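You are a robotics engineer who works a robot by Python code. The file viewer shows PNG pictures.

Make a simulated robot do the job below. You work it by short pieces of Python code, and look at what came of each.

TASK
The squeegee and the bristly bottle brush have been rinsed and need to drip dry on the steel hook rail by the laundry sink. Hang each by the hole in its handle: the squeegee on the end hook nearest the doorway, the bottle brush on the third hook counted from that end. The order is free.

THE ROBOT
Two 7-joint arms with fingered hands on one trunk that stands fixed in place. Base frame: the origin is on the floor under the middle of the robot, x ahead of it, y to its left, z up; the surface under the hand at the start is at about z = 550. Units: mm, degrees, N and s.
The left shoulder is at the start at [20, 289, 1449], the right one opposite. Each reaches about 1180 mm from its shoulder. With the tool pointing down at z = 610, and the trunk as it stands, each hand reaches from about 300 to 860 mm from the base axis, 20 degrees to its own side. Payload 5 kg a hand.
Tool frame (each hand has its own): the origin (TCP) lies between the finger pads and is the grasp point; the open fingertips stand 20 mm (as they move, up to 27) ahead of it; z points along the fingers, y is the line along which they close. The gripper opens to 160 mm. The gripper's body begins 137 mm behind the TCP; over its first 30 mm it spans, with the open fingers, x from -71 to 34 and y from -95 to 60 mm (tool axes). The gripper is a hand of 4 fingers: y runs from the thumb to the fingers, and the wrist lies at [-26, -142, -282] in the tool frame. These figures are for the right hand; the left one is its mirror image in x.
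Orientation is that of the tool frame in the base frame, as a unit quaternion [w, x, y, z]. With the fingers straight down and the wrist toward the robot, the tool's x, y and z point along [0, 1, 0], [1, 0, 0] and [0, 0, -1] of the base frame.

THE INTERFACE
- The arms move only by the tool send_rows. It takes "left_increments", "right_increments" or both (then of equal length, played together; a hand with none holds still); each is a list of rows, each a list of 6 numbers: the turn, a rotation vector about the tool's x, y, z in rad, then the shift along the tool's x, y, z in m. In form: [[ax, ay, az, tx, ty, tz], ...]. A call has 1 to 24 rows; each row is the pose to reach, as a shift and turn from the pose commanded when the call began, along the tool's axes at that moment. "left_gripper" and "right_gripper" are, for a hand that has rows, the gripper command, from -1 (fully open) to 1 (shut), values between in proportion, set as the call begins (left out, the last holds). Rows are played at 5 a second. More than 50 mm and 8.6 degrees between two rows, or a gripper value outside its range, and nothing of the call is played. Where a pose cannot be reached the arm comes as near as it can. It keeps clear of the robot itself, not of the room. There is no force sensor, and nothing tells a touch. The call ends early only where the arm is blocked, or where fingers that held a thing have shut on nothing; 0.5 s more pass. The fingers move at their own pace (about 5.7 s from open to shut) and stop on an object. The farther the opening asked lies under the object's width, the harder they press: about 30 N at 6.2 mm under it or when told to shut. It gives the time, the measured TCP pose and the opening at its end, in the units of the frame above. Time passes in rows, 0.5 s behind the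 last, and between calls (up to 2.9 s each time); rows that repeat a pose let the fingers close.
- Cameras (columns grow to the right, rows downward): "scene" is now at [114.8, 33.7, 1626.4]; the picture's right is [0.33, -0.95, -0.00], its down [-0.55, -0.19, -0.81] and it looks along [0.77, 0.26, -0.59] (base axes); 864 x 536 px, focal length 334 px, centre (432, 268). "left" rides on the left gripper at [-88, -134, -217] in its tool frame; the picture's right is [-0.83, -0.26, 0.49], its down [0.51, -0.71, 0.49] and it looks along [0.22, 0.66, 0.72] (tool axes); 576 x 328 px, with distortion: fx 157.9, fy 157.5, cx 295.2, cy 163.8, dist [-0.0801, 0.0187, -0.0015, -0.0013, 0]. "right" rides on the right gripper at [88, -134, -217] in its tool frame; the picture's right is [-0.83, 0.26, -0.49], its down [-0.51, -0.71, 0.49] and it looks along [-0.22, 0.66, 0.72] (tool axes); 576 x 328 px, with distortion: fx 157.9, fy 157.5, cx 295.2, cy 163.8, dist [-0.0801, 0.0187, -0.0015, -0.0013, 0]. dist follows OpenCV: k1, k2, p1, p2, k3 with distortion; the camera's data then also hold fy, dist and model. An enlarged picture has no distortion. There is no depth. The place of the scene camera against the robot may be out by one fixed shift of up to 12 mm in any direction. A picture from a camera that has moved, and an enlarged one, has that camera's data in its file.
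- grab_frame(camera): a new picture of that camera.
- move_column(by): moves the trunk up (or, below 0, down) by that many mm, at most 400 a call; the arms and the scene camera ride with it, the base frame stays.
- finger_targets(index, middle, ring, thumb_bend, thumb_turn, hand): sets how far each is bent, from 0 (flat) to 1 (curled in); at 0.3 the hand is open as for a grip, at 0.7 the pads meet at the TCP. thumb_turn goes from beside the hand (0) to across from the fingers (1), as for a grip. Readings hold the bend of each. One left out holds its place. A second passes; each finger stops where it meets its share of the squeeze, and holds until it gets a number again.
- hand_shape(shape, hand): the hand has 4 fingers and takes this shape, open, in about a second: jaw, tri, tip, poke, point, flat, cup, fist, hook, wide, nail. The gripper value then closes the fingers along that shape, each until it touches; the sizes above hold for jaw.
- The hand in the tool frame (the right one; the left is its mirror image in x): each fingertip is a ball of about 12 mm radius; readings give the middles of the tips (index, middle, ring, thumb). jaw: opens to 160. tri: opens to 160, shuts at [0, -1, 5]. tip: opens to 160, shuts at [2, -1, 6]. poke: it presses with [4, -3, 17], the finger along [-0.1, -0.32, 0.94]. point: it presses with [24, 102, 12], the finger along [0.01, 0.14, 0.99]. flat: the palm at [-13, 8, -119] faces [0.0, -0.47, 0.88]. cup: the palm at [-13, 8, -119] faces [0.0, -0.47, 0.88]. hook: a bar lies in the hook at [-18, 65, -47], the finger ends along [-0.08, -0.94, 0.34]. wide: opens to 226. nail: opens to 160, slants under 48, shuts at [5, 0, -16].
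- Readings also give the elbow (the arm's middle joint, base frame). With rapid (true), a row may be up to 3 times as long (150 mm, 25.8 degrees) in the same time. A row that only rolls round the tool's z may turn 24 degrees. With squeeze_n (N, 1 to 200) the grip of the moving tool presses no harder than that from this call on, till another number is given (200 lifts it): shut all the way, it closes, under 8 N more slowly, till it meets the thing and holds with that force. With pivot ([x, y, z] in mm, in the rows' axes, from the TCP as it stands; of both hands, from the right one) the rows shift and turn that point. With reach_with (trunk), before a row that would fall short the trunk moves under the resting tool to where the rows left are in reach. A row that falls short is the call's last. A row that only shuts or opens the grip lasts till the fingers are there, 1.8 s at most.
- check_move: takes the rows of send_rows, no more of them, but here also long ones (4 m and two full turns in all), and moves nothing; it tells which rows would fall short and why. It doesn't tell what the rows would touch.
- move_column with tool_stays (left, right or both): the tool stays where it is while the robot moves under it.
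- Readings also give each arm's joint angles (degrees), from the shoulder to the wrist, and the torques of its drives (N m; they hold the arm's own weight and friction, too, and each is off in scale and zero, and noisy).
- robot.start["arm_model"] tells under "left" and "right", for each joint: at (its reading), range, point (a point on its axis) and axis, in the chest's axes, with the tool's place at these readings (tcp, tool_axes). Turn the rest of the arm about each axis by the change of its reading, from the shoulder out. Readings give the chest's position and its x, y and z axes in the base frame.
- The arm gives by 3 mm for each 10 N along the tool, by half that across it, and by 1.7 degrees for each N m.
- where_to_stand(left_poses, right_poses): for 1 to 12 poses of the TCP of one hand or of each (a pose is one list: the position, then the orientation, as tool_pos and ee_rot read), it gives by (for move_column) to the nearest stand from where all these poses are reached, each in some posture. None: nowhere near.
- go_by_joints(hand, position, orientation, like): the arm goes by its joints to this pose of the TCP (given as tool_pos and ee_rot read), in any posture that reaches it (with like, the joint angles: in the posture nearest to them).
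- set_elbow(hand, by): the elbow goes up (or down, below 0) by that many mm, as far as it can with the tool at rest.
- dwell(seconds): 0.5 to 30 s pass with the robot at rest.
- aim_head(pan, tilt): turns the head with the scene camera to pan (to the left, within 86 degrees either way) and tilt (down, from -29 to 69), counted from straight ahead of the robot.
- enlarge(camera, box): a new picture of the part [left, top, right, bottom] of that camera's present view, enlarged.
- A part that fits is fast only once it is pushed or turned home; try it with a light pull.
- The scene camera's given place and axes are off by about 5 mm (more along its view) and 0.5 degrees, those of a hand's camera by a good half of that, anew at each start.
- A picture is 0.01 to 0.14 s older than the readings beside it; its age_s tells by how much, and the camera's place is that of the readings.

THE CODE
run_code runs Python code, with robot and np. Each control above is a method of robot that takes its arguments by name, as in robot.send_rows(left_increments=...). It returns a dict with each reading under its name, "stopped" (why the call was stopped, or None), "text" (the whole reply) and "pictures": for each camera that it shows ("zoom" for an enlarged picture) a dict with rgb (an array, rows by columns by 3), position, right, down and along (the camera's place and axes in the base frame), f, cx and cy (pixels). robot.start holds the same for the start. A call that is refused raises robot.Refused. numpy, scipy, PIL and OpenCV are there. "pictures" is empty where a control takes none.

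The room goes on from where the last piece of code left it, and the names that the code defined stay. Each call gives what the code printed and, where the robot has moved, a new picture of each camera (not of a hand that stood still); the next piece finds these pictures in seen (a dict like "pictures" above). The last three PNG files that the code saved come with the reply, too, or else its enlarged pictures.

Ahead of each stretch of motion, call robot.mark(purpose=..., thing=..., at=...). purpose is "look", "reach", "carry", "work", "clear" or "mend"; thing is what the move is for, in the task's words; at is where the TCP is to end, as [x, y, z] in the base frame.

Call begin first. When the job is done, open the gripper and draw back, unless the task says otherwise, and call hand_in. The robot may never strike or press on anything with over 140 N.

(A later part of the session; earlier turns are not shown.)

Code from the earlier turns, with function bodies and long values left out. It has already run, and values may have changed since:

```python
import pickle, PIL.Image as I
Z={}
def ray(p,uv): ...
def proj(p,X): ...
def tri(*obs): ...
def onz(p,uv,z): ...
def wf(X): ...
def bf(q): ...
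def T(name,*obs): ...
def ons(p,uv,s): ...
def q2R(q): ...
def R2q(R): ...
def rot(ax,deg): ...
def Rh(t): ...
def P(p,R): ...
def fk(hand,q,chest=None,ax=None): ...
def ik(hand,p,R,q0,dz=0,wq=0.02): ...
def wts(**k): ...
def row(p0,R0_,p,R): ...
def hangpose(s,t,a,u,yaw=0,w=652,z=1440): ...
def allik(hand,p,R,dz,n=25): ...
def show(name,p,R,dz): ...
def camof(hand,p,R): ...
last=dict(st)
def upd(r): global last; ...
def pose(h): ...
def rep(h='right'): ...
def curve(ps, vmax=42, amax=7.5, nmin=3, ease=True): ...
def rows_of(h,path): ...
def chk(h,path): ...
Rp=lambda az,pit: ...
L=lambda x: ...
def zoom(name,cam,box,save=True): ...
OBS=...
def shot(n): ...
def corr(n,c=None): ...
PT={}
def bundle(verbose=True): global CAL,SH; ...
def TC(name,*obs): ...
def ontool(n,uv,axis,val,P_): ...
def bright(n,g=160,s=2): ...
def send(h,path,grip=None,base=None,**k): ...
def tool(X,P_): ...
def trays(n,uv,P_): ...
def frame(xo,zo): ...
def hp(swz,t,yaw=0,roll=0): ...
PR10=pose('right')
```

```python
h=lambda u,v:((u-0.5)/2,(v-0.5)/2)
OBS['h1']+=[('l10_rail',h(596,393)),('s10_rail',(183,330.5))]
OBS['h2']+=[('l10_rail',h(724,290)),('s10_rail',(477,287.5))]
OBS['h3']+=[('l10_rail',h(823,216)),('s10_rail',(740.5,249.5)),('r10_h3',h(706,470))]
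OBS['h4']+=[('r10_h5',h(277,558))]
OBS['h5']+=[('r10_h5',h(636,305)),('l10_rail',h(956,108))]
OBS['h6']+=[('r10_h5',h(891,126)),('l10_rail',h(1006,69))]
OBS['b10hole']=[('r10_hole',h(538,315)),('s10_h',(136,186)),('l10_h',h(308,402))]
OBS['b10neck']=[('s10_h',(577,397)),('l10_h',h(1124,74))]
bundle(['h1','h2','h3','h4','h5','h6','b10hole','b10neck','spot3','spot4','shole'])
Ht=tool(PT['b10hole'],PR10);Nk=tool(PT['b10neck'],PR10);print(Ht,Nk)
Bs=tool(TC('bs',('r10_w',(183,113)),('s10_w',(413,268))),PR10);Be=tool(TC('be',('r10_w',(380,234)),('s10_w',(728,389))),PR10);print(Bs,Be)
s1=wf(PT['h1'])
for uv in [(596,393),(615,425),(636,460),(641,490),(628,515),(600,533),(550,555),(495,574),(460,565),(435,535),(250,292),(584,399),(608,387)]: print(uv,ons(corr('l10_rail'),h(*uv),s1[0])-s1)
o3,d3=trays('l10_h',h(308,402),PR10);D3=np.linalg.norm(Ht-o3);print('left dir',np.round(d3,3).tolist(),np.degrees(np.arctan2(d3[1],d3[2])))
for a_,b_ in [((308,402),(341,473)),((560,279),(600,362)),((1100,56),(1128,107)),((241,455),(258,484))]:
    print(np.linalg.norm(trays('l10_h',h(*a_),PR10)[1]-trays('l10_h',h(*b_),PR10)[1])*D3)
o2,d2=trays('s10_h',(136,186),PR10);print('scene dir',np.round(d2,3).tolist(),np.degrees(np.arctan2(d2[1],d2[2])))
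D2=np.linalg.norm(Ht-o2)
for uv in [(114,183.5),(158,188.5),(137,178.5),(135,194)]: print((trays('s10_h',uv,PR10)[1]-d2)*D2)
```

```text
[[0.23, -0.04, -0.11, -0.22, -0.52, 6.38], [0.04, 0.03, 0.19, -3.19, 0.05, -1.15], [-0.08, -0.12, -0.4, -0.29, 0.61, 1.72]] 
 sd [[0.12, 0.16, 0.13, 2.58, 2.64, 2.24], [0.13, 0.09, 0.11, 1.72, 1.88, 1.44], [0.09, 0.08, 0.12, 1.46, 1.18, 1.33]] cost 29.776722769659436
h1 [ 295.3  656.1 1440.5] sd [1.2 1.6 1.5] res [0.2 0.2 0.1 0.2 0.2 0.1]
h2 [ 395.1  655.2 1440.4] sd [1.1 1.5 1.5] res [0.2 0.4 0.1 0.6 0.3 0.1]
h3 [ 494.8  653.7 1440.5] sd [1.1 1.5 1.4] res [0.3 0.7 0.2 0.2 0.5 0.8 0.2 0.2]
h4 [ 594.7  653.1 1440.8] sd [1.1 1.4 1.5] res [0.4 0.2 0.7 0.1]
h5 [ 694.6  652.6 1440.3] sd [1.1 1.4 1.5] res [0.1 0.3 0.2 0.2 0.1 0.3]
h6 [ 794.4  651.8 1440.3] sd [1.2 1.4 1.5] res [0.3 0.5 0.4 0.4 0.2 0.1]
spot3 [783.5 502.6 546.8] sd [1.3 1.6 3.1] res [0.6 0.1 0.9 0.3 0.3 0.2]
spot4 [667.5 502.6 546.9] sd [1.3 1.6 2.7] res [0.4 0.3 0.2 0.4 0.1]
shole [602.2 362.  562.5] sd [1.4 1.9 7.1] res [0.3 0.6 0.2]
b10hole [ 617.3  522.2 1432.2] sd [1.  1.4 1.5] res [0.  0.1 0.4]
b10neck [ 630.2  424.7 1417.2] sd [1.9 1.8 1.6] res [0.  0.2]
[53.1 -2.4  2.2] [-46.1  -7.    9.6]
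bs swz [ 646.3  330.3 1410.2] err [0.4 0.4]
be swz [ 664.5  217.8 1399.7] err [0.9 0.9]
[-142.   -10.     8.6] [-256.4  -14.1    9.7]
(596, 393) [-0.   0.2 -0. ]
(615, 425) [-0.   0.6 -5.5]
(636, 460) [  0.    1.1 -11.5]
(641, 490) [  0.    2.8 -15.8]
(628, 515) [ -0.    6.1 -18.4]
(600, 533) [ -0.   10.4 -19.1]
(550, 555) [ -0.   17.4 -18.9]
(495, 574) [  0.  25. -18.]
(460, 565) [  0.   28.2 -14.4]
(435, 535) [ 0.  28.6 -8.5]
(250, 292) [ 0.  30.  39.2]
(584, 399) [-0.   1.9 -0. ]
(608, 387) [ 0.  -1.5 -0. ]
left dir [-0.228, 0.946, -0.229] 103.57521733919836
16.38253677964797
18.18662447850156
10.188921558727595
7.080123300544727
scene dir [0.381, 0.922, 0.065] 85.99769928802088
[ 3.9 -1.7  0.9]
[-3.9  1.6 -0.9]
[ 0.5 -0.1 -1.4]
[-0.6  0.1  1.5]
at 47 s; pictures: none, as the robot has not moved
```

```python
OBJ=dict(R=frame([0.999,0.047,0.0],[-0.02,0.32,0.947]),c=np.array([53.1,0.1,9.4]))
H3=wf(PT['h3'])
path=curve([pose('right'),hp(H3+[15,-85,16],5,2),hp(H3+[0,-22,14],5)],vmax=28)
t=chk('right',path+[hp(H3+[0,0,14],5),hp(H3+[1,1,-8],15),hp(H3+[0,4,-15],45),hp(H3+[0,12,-19],75),hp(H3+[0,15,-19],88)]);print(len(path),t)
if t.startswith('every'):
    robot.mark(purpose='carry',thing='bottle brush',at=L(hp(H3+[0,0,14],5)[0]))
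    send('right',path); rep()
def holepos():
    p,R=pose('right'); Ro_=R@OBJ['R']; print('hole swz',wf(p+R@OBJ['c']),'handle axis',np.round(wf(Ro_[:,0]),3).tolist(),'hole axis',np.round(wf(Ro_[:,2]),3).tolist())
holepos()
def look(tag,X,cams='rls',half=(24,18,26)):
    for cam,hw in zip(('right','left','scene'),half):
        if cam[0] not in cams: continue
        f=robot.grab_frame(camera=cam)['pictures'][cam]; Z[cam+tag]=f
        c=proj(corr(cam+tag),X); n=cam[0]+tag
        zoom(n,cam,[c[0]-hw,c[1]-hw*0.57,c[0]+hw,c[1]+hw*0.57],False)
        I.fromarray(bright(n,235,1 if cam=='scene' else 2)).save(n+'.png')
look('11',bf(H3+[0,-8,3]))
```

```text
9 every row is in reach
right fingertips at the last pose, as now bent (base frame): [[839.0, 115.0, 1387.0], [837.0, 115.0, 1356.0], [768.0, 26.0, 1328.0], [799.0, 133.0, 1369.0]]
t 50.0 right swz [ 502.1  577.6 1457.6] width 15.1 J [119.6, 0.7, 82.6, 52.2, 98.5, 97.1, -87.8] elbow [ 471.9  105.7 1667.1] chest z 1446.8
   tips [[16.0, 19.9, 7.0], [-15.6, 17.3, 5.6], [-45.2, -7.3, -103.6], [0.4, -24.1, 4.6]] bend [0.66, 0.68, 1.0, 0.65, 1.0]
hole swz [ 496.8  631.2 1454.4] handle axis [0.0, 0.996, 0.093] hole axis [0.002, 0.093, -0.996]
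at 50 s; pictures: scene, right, r11.png, l11.png, s11.png
```

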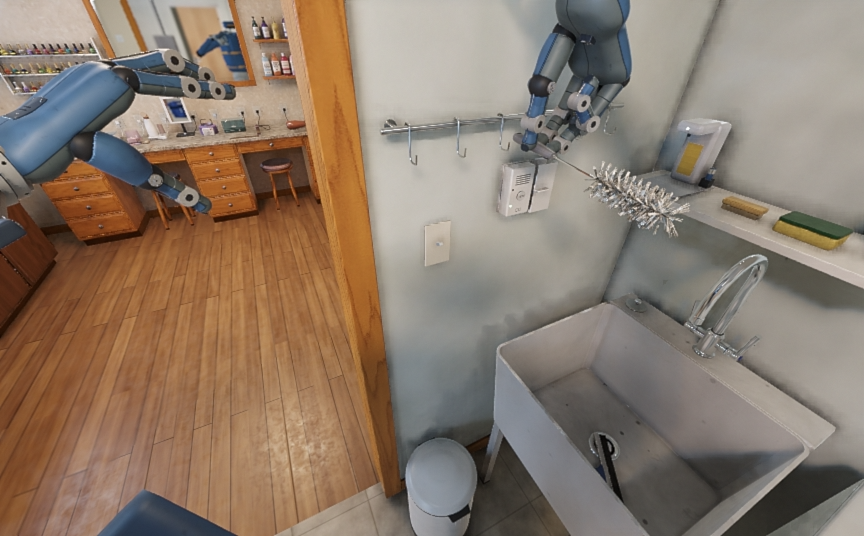

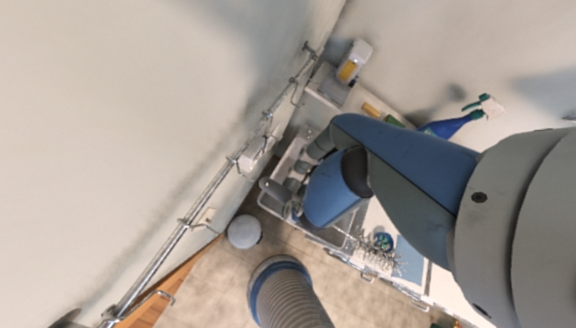

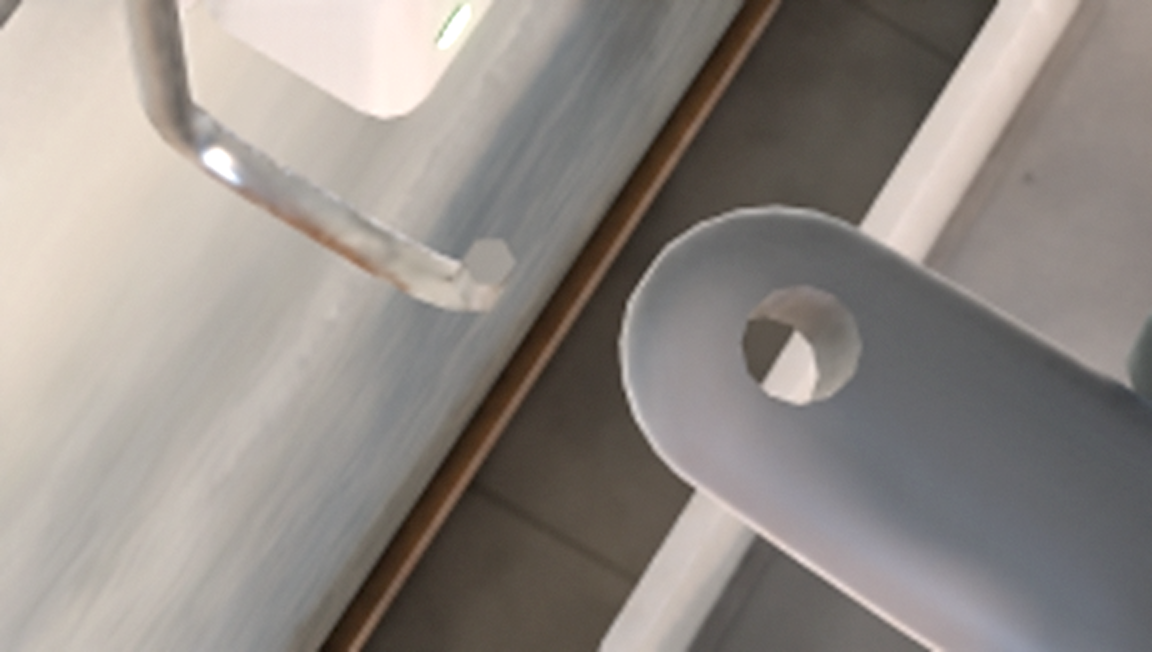

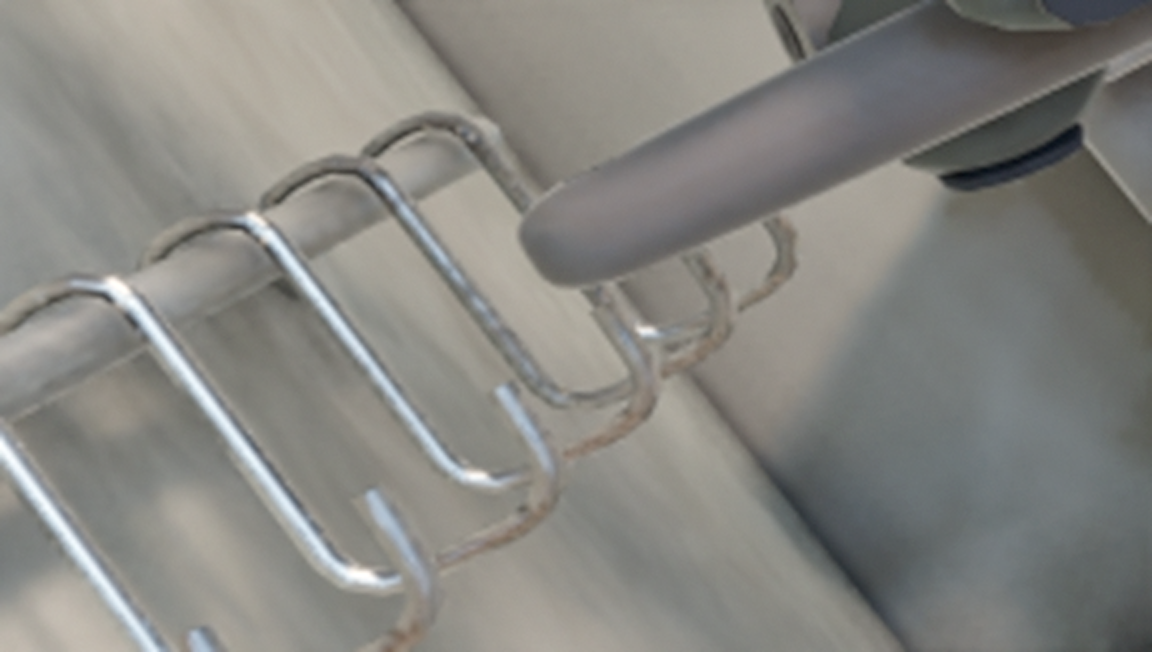

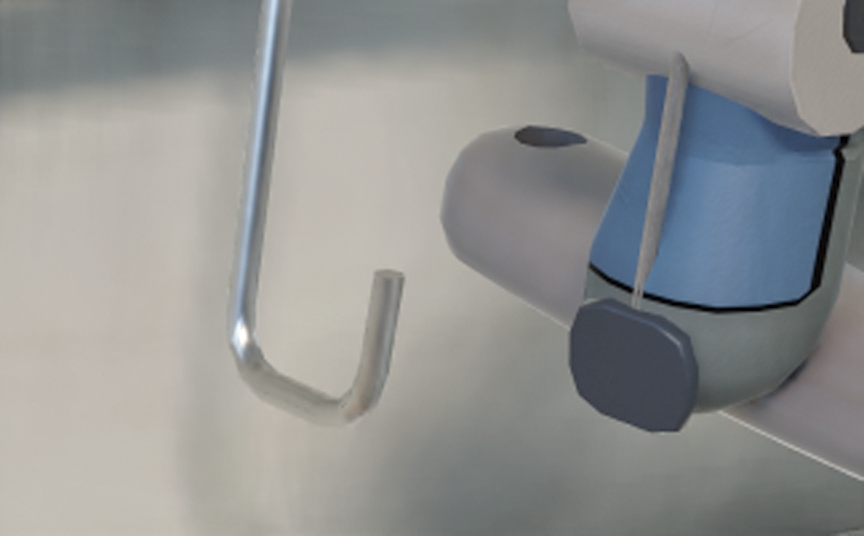

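```python
tip=TC('tip',('r11',h(489,260)),('s11',(389.5,273)),('l11',h(502,386)))
top=TC('top',('r11',h(801,345.5)),('s11',(550,136.5)),('l11',h(592,170)))
print('top-tip',wf(top-tip))
tip2=TC('tip',('r11',h(489,260)),('s11',(389.5,273)));top2=TC('top',('r11',h(801,345.5)),('s11',(550,136.5)));print(wf(top2-tip2))
PR=pose('right');print('top in tool',tool(top,PR))
for uv in [(592,170),(645,266),(520,240),(540,272),(700,118),(755,222)]: print(ons(corr('l11'),h(*uv),wf(top)[0])-wf(top))
o,d=ray(corr('r11'),h(760,373)); B=o+d*((top[2]-15.2-o[2])/d[2]); print('bottom-top',wf(B-top))
print('profile3',[ons(corr('l11'),h(*uv),wf(tip)[0])-wf(tip) for uv in [(535,442),(547,472),(538,503),(515,524),(440,560),(385,583),(335,565)]])
print('stem foot',wf(onz(corr('r11'),h(205,150),wf(tip)[2]-17))-wf(tip))
# clearance of a tube (hole) on the wire, in the hook's plane
prof=np.array([[0,0],[0.9,-11.3],[2.7,-15.9],[6.1,-18.5],[10.4,-19.1],[22,-18.8],[26,-17],[28.2,-13],[29.5,39]])
Lp=np.r_[0,np.cumsum(np.linalg.norm(np.diff(prof,axis=0),axis=1))];uu=np.arange(0,Lp[-1],0.2)
wire=np.c_[np.interp(uu,Lp,prof[:,0]),np.interp(uu,Lp,prof[:,1])]
def clear(c,t,rh=4.25,tb=13.5,th=15.5,end=12):
    a=np.radians(t);ex=np.array([np.cos(a),np.sin(a)]);ez=np.array([np.sin(a),-np.cos(a)])
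    x=(wire-c)@ex;z=np.abs((wire-c)@ez)
    def box(dx,dz): return np.hypot(np.maximum(dx,0),np.maximum(dz,0))+np.minimum(np.maximum(dx,dz),0)
    if not ((np.abs(x)<rh)&(z<1)).any(): return -9
    return min(box(np.maximum(rh-x,x-end),z-tb/2).min(),box(x+rh,z-th/2).min())-1.75
for t in range(5,91,7):
    g=[(clear(np.array([w_,z_]),t),w_,z_) for w_ in np.arange(-2,17,0.4) for z_ in np.arange(-22,-1,0.4)]
    m=max(g);ok=np.array([x[1:] for x in g if x[0]>0]);print(t,np.array(m),'mean',ok.mean(0) if len(ok) else None,'range',(ok.min(0),ok.max(0)) if len(ok) else None)
```

```text
tip swz [ 495.9  655.2 1440.7] err [0.8 0.3 1. ]
top swz [ 497.9  632.  1461.8] err [1.3 0.5 1.7]
top-tip [  2.  -23.2  21.1]
tip swz [ 495.8  654.5 1440.6] err [0.2 0.2]
top swz [ 497.7  630.8 1461.7] err [0.2 0.2]
[  1.9 -23.7  21.1]
top in tool [54.6 -1.1  2.2]
[-0.   1.7  0.3]
[ -0.    3.5 -15.2]
[ 0.  12.7 -3.5]
[ 0.  13.1 -8.9]
[  0.  -10.8  -0.6]
[  0.   -8.6 -16.9]
bottom-top [ -0.1   0.  -15.2]
profile3 [array([-0. ,  1.8, -9.1]), array([ -0. ,   2.8, -13.7]), array([  0. ,   5.8, -17.1]), array([  0. ,   9.4, -18.4]), array([ -0. ,  19.1, -18.3]), array([ -0. ,  26.2, -17.7]), array([  0. ,  29.8, -12. ])]
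stem foot [ -0.5  24.4 -17. ]
5 [ 2.4  0.4 -4.4] mean [ 0.7 -5.3] range (array([ -2. , -10.4]), array([ 3.2, -1.2]))
12 [ 1.9 -0.4 -1.2] mean [ 0.6 -6. ] range (array([ -2. , -11.2]), array([ 3.2, -1.2]))
19 [  1.5   1.6 -10.4] mean [ 0.8 -6.8] range (array([ -2., -12.]), array([ 3.6, -1.2]))
26 [  1.    2.4 -12. ] mean [ 1.  -7.9] range (array([ -2. , -12.8]), array([ 3.6, -1.2]))
33 [  0.6   3.2 -13.2] mean [  2.3 -11.4] range (array([ -2. , -13.6]), array([ 4. , -1.2]))
40 [  0.5   4.  -14.4] mean [  4.  -14.2] range (array([  3.6, -14.8]), array([  4.8, -13.2]))
47 [  0.4   4.8 -15.2] mean [  5.  -15.2] range (array([  4.4, -15.6]), array([  6. , -14.4]))
54 [  0.5   6.  -16. ] mean [  6.2 -16. ] range (array([  5.6, -16.4]), array([  7.2, -15.2]))
61 [  0.5   7.2 -16.8] mean [  7.6 -17.1] range (array([  6.4, -17.6]), array([  9.6, -16. ]))
68 [  0.8   8.4 -17.6] mean [  9.3 -17.8] range (array([  7.6, -18.4]), array([ 12.4, -16.4]))
75 [  1.1  10.  -18.4] mean [ 11.4 -18.3] range (array([  8.4, -19.2]), array([ 16. , -16.8]))
82 [  1.6  11.6 -18.4] mean [ 12.9 -18.5] range (array([  9.2, -20.4]), array([ 16.8, -16.8]))
89 [  2.1  14.  -18.8] mean [ 13.9 -18.6] range (array([ 10. , -21.2]), array([ 16.8, -16.8]))
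at 50 s; pictures: none, as the robot has not moved
```

```python
TIP=wf(tip2)+[0,0.2,0]
OBJ['c']=tool(top2+bf([0,0.5,-7.6]),PR);print(OBJ['c'])
tgt=hp(TIP+[0,0,11],5)
path=curve([pose('right'),hp(TIP+[0,-4,14],5),tgt],nmin=6)
robot.mark(purpose='carry',thing='bottle brush',at=L(tgt[0]))
send('right',path); rep(); holepos()
look('12',bf(TIP+[0,4,0]))
```

```text
[53.1  1.1  9.4]
t 51.6 right swz [ 499.6  601.4 1457.5] width 15.1 J [118.6, -4.6, 82.1, 42.7, 98.3, 97.9, -91.6] elbow [ 446.6  132.9 1656.9] chest z 1446.8
   tips [[16.0, 19.9, 7.0], [-15.6, 17.3, 5.6], [-45.2, -7.3, -103.6], [0.4, -24.1, 4.6]] bend [0.66, 0.68, 1.0, 0.65, 1.0]
hole swz [ 495.5  655.1 1453.5] handle axis [0.005, 0.996, 0.084] hole axis [-0.003, 0.084, -0.996]
at 52 s; pictures: scene, right, r12.png, l12.png, s12.png
```

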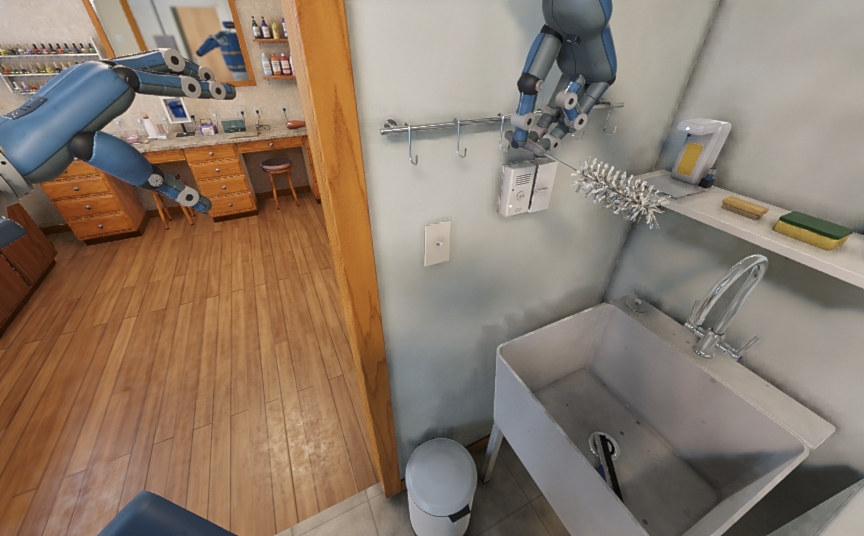

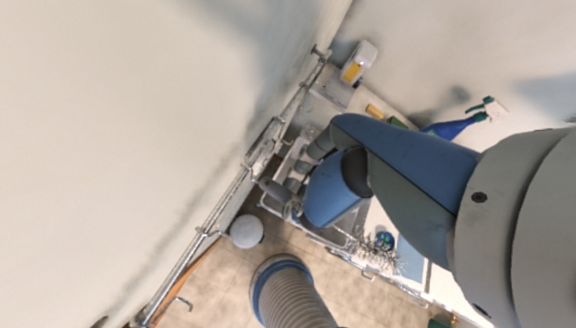

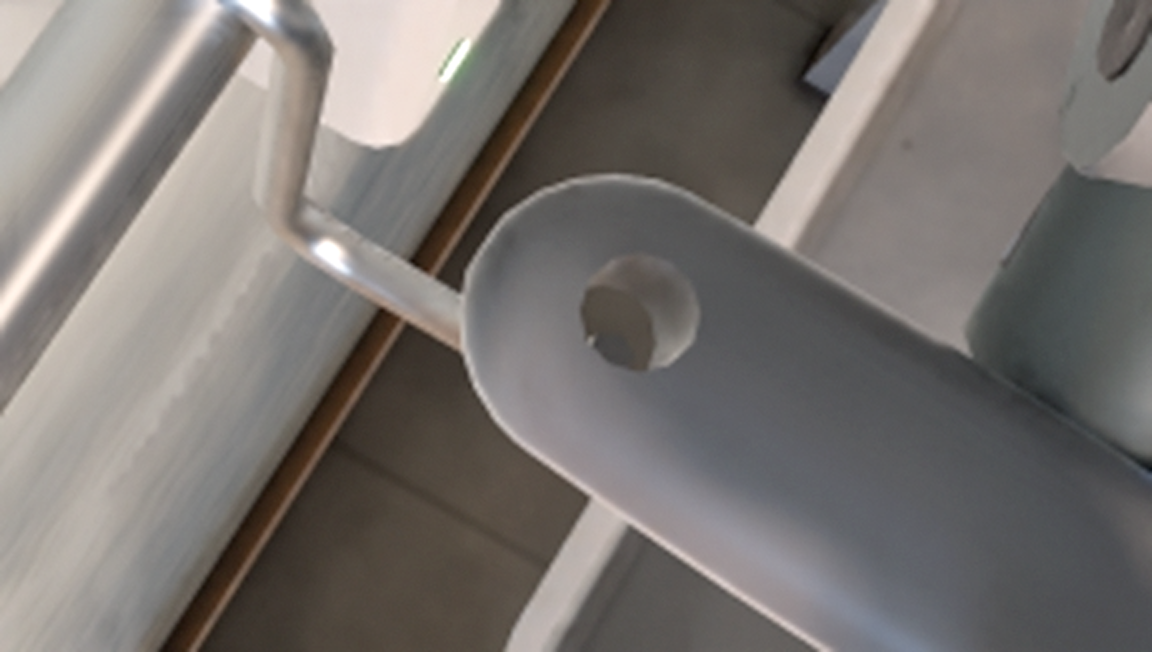

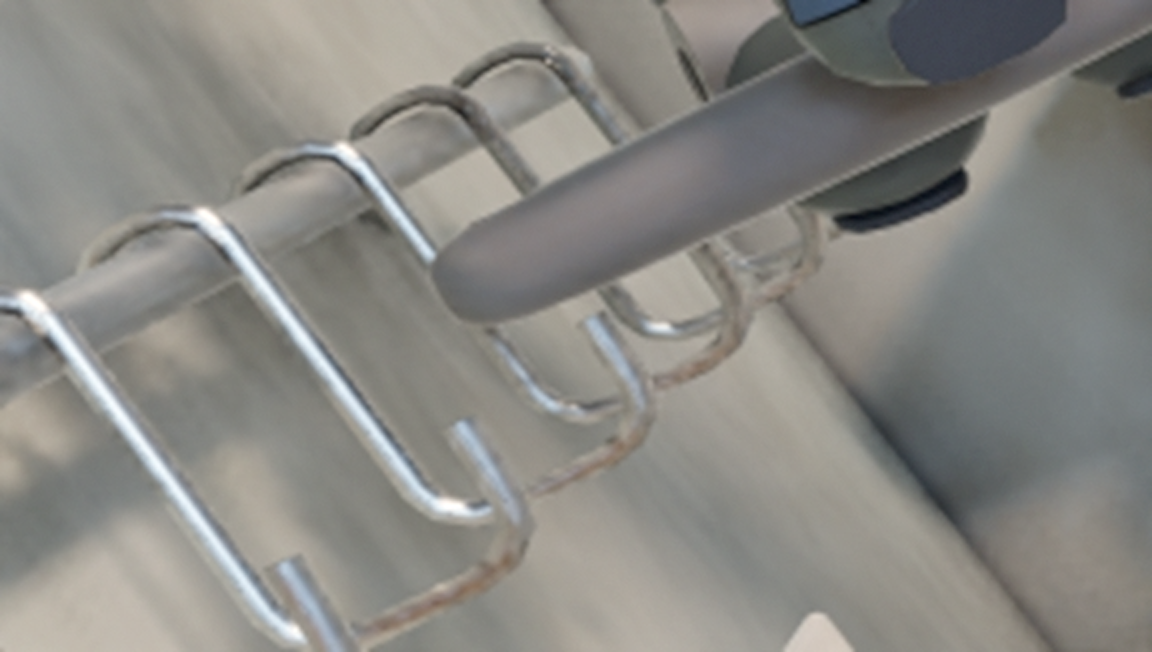

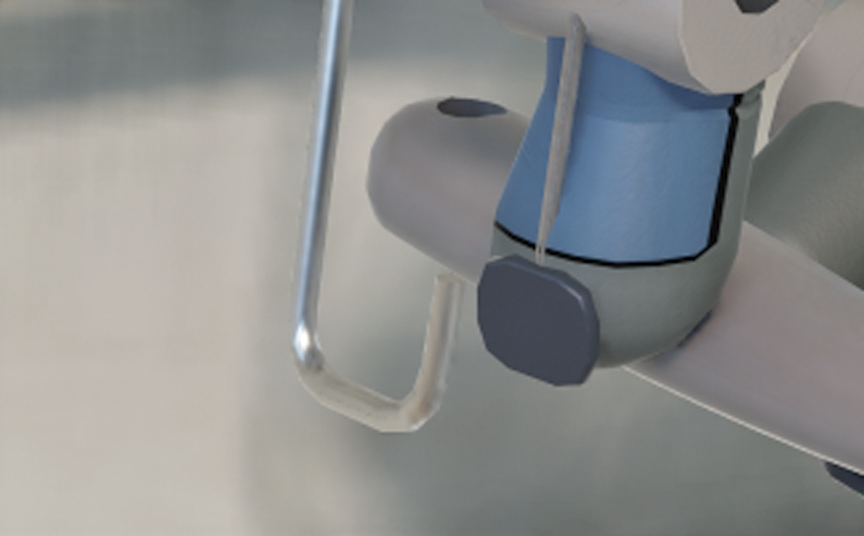

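```python
PR=pose('right')
top=TC('top',('r12',h(640,312.5)),('s12',(471,107)))
print('pred tip r',proj(corr('r12'),bf(TIP))*2,'s',proj(corr('s12'),bf(TIP)))
print('tip by scene',ons(corr('s12'),(448,278),TIP[0]))
a=ons(corr('l12'),h(593,318),TIP[0]);print('tip by left',a)
for uv in [(503,208),(431,275),(452,309),(560,302)]: print(ons(corr('l12'),h(*uv),TIP[0])-a)
print('flat part by right',wf(onz(corr('r12'),h(331,257),TIP[2]-17))-TIP,'before',wf(onz(corr('r11'),h(220,163),TIP[2]-17))-TIP)
```

```text
top swz [ 495.2  655.4 1460.2] err [0.6 0.6]
pred tip r [624.6 349. ] s [451.3 275.5]
tip by scene [ 495.8  655.3 1440.1]
tip by left [ 495.8  656.  1440.8]
[-0.   0.6 20.2]
[ 0.  12.1 16.7]
[-0.  12.5 10.8]
[0.  1.9 4.3]
flat part by right [ -2.   23.9 -17. ] before [ -0.7  23.3 -17. ]
at 52 s; pictures: none, as the robot has not moved
```

```python
cur=hp(TIP+[0.6,0.7,12.5],5)
way=[(0.1,9.5,5),(0,5.5,5),(0,1,5),(0.3,-3,7),(0.7,-6,10),(1.0,-8,13)]
path=[hp(TIP+[0,w_,z_],t) for w_,z_,t in way]
robot.mark(purpose='carry',thing='bottle brush',at=L(hp(TIP+[0,14,-19],85)[0]))
tq0=np.array(last['right_joint torques'])
send('right',path,base=cur); rep(); holepos(); print(np.array(last['right_joint torques'])-tq0)
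look('13',bf(TIP+[0,4,-6]))
```

```text
t 53.5 right swz [ 496.8  602.1 1428.9] width 15.1 J [117.6, 4.8, 82.6, 61.4, 95.9, 88.3, -79.9] elbow [ 502.3   86.1 1655.6] chest z 1446.8
   tips [[16.0, 19.9, 7.0], [-15.6, 17.3, 5.6], [-45.2, -7.3, -103.6], [0.4, -24.1, 4.6]] bend [0.66, 0.68, 1.0, 0.65, 1.0]
hole swz [ 492.7  655.8 1432.3] handle axis [0.006, 0.976, 0.22] hole axis [-0.005, 0.22, -0.976]
[-0.2 -2.3  6.  -0.9 -0.2  0.1 -0.3]
at 53 s; pictures: scene, right, r13.png, l13.png, s13.png
```

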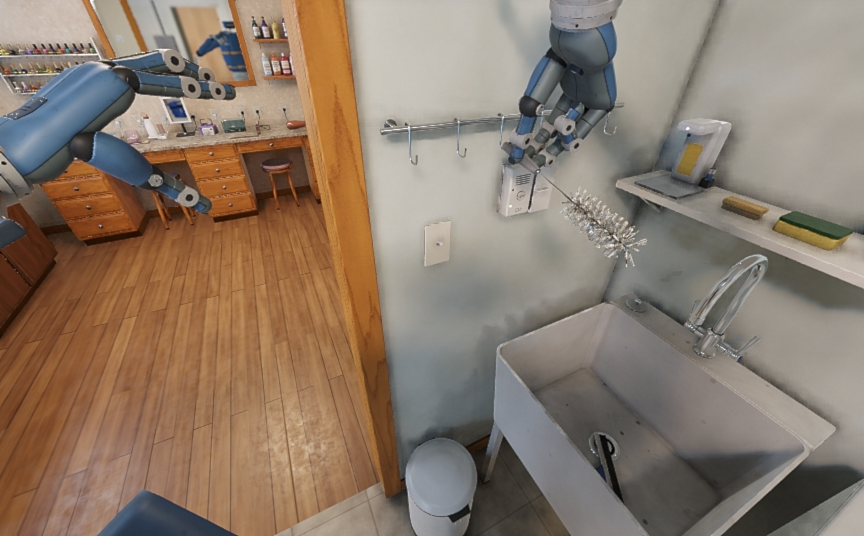

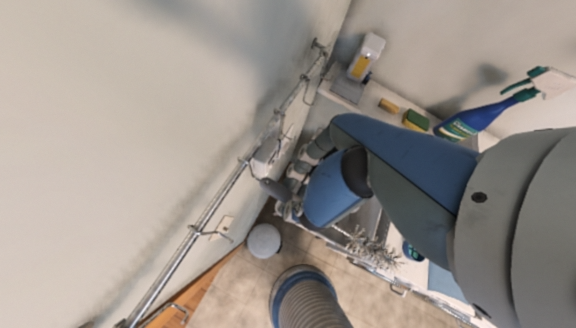

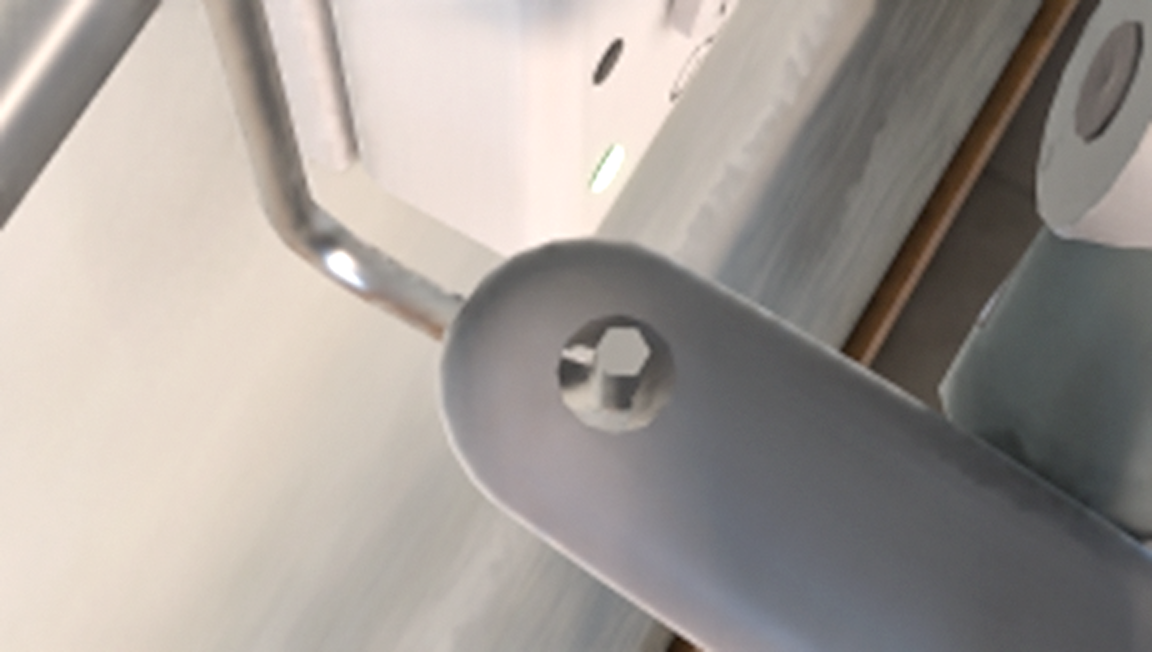

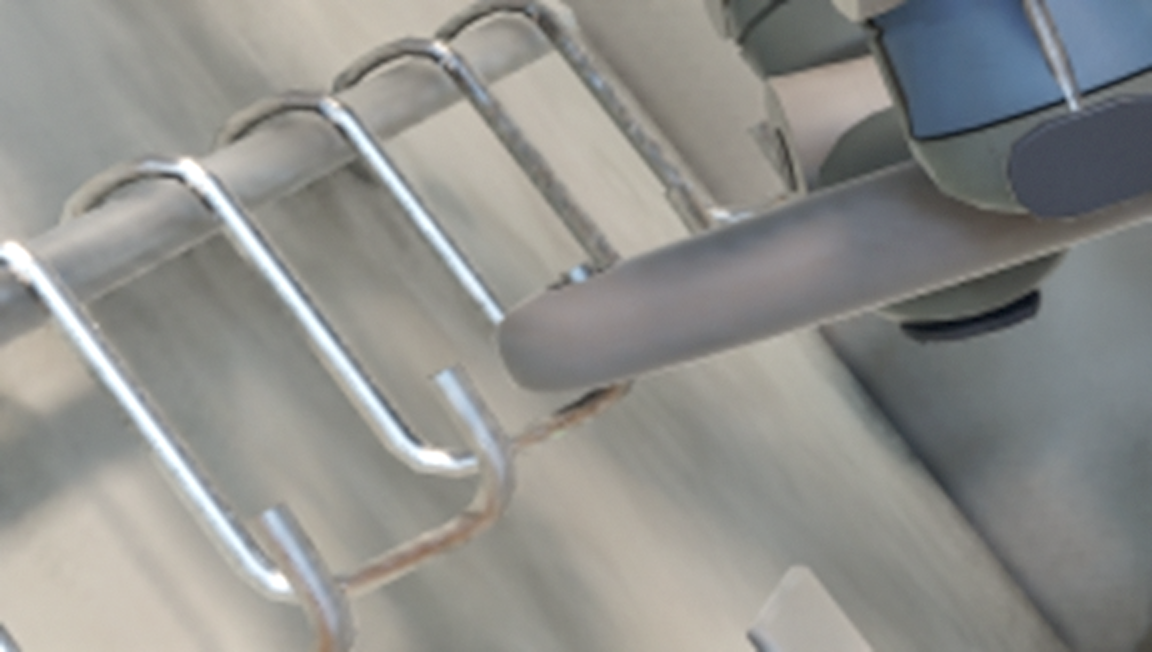

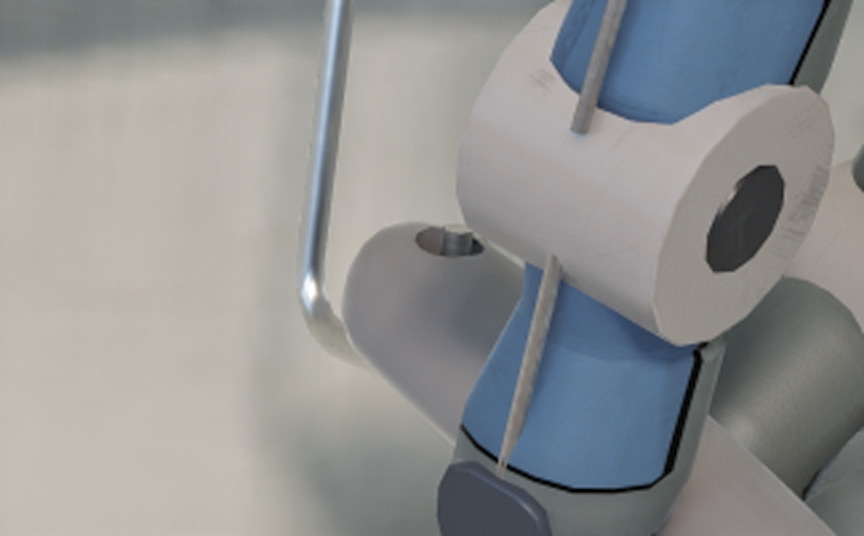

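```python
c=corr('r13')
a=wf(onz(c,h(623,350),TIP[2]));b_=wf(onz(c,h(616,374),TIP[2]-1));print(b_-a)
a=ons(corr('l13'),h(577,269),TIP[0]);print(a)
for uv in [(568,281),(498,343),(517,379),(607,381)]: print(ons(corr('l13'),h(*uv),TIP[0])-a)
cur=hp(TIP+[-1.4,1.9,-8.3],12.8)
way=[(1.5,-9.4,17),(1.8,-10.6,22),(2.4,-11.9,27),(3.0,-13.0,32),(3.6,-13.9,37),(4.3,-14.6,42),(5.0,-15.2,47)]
path=[hp(TIP+[0,w_,z_],t) for w_,z_,t in way]
tq0=np.array(last['right_joint torques'])
send('right',path,base=cur); rep(); holepos(); print(np.array(last['right_joint torques'])-tq0)
look('14',bf(TIP+[0,6,-12]))
```

```text
[-1.6 -0.3 -1. ]
[ 495.8  653.9 1442. ]
[-0.   1.7 -0.9]
[ 0.  12.6 -4.3]
[  0.   13.4 -10.2]
[  0.    5.1 -16.4]
t 55.4 right swz [ 499.9  616.1 1391.7] width 15.1 J [111.2, 25.1, 80.4, 99.4, 62.7, 57.5, -41.9] elbow [ 610.4  -34.2 1597.9] chest z 1448.4
   tips [[16.0, 19.9, 7.0], [-15.6, 17.3, 5.6], [-45.2, -7.3, -103.6], [0.6, -24.6, 5.1]] bend [0.65, 0.68, 1.0, 0.65, 1.0]
hole swz [ 495.7  658.1 1425.2] handle axis [0.003, 0.674, 0.739] hole axis [0.001, 0.739, -0.674]
[-4.8 -5.2  4.4  2.9 -0.6 -0.5 -0.6]
at 55 s; pictures: scene, right, r14.png, l14.png, s14.png
```

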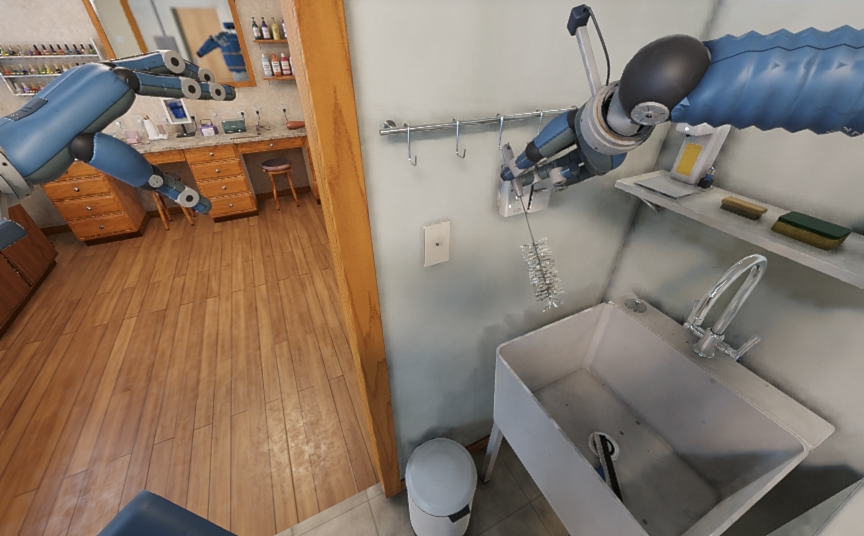

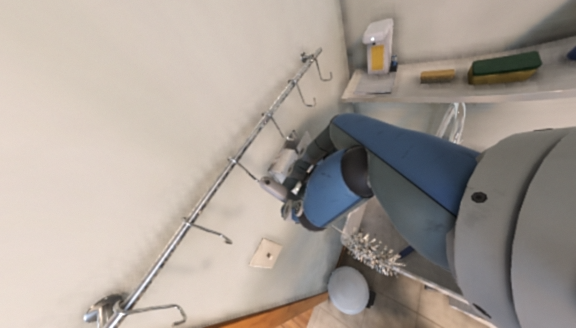

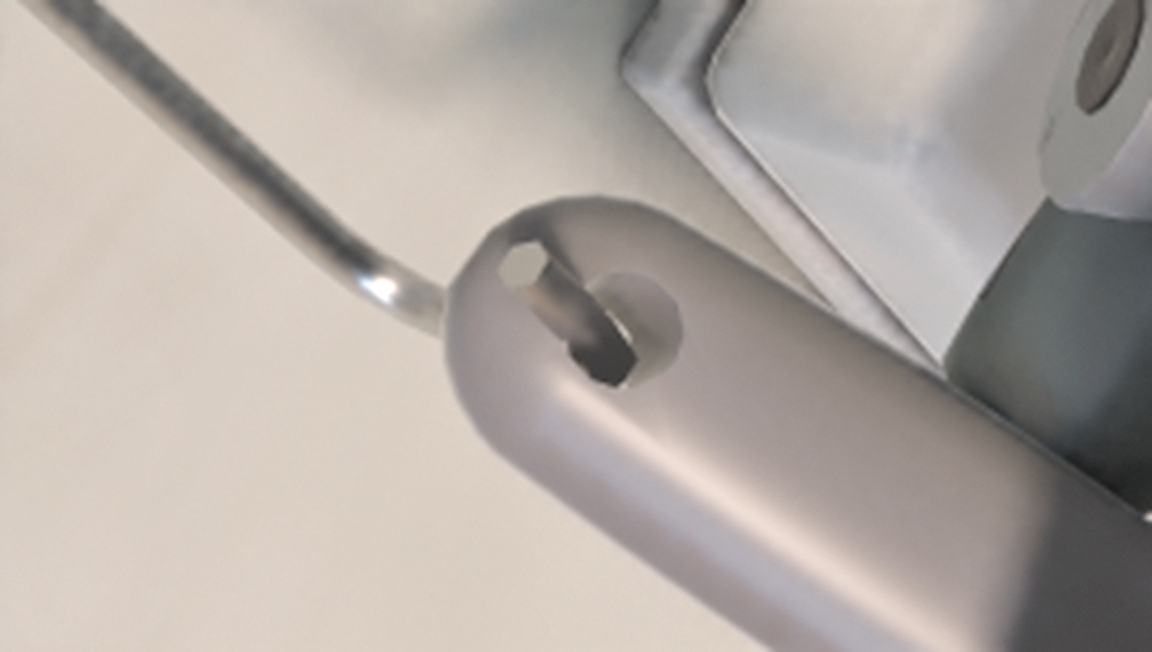

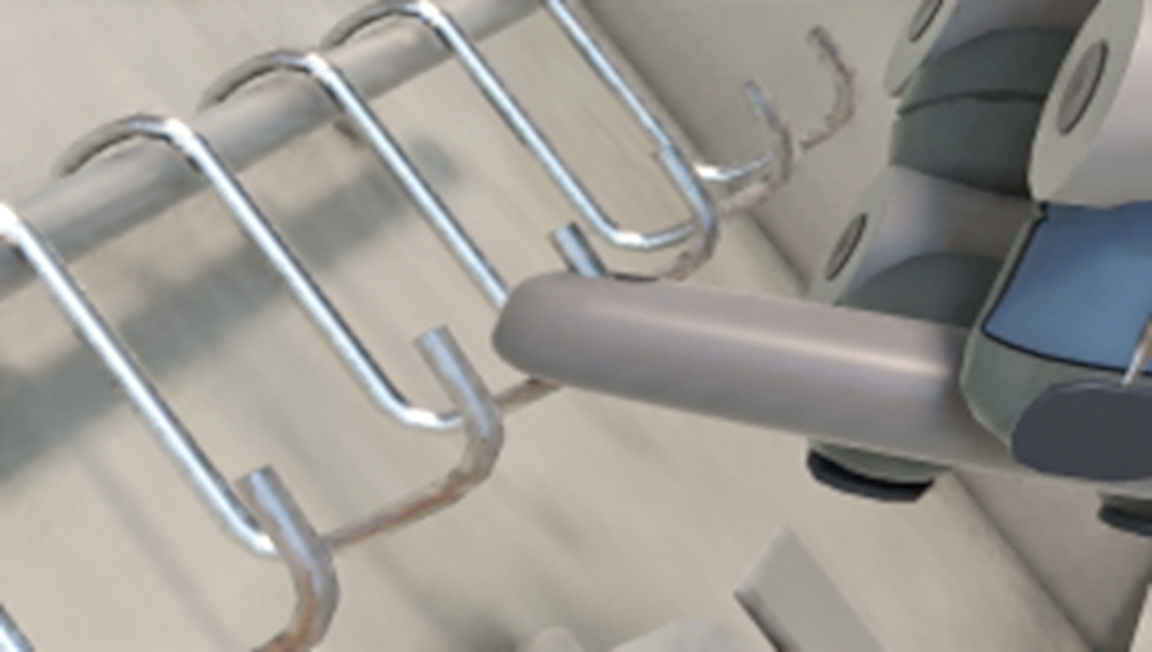

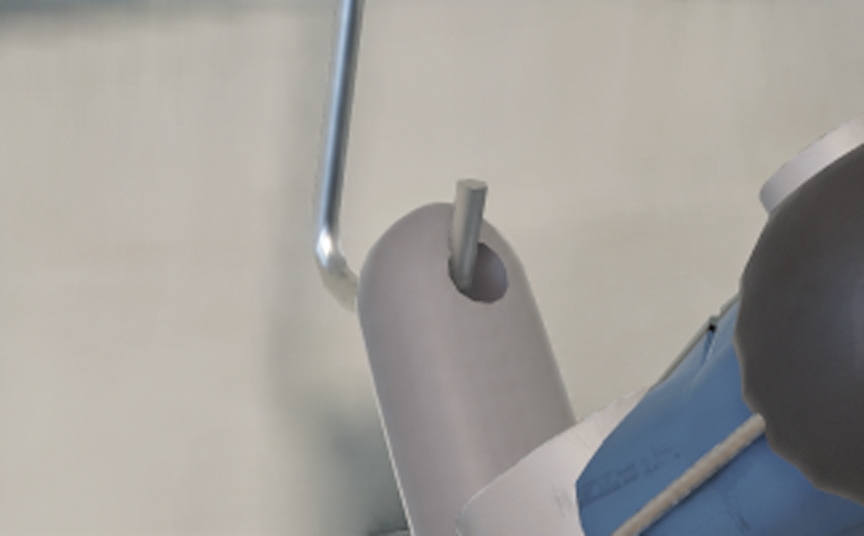

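```python
a=ons(corr('l14'),h(563,228),TIP[0]);print(a)
e=[ons(corr('l14'),h(*uv),TIP[0])-a for uv in [(630,277),(512,295),(495,342)]];print(e)
tt=np.radians(47.6);ex=np.array([0,np.cos(tt),np.sin(tt)]);ez=np.array([0,np.sin(tt),-np.cos(tt)])
print(e[0]+7.6*ez,(e[1]+e[2])/2-12*ex)
tp_=TC('tip',('r14',h(523,265)),('s14',(471.5,184)));to_=TC('top',('r14',h(625,328)),('s14',(478,271)));print(wf(to_-tp_)+7.6*ez)
rel=(e[0]+7.6*ez+(e[1]+e[2])/2-12*ex+wf(to_-tp_)+7.6*ez)/3; rel[0]=wf(to_-tp_)[0]; print(rel)
cur=hp(TIP+rel,47.6)
way=[(5.6,-15.8,52),(6.7,-16.5,57),(7.7,-17.2,62),(8.9,-17.8,67),(10.3,-18.3,72),(11.7,-18.8,77),(13,-19.4,82),(14,-20,86)]
path=[hp(TIP+[0,w_,z_],t) for w_,z_,t in way]
t=chk('right',path);print(t)
if t.startswith('every') and np.linalg.norm(rel-[0,5,-15.2])<3:
    tq0=np.array(last['right_joint torques'])
    send('right',path,base=cur); rep(); holepos(); print(np.array(last['right_joint torques'])-tq0)
    look('15',bf(TIP+[0,12,-25]),half=(30,30,45))
```

```text
[ 495.8  654.2 1442.1]
[array([  0. ,  -2.7, -10.7]), array([-0. ,  9.5, -5.2]), array([  0. ,  14.5, -10.2])]
[  0.    2.9 -15.8] [ -0.    3.9 -16.6]
tip swz [ 495.6  656.5 1440.4] err [1.2 1.2]
top swz [ 496.7  654.3 1430.2] err [1.1 1.1]
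[  1.1   3.4 -15.3]
[  1.1   3.4 -15.9]
every row is in reach
right fingertips at the last pose, as now bent (base frame): [[837.0, 116.0, 1384.0], [834.0, 114.0, 1352.0], [764.0, 23.0, 1331.0], [797.0, 132.0, 1369.0]]
t 57.8 right swz [ 497.7  655.  1369.3] width 15.1 J [81.6, 28.5, 89.2, 104.7, -7.8, 49.4, -1.6] elbow [ 636.3  -37.2 1390.3] chest z 1448.9
   tips [[16.0, 20.6, 7.4], [-15.6, 17.3, 5.6], [-45.2, -7.3, -103.6], [0.6, -24.6, 5.1]] bend [0.65, 0.68, 1.0, 0.65, 1.0]
hole swz [ 493.7  667.5 1421.6] handle axis [0.007, 0.078, 0.997] hole axis [0.002, 0.997, -0.078]
[ 1.8 -3.3  0.8  6.8 -0.8  1.3 -0.1]
at 58 s; pictures: scene, right, r15.png, l15.png, s15.png
```

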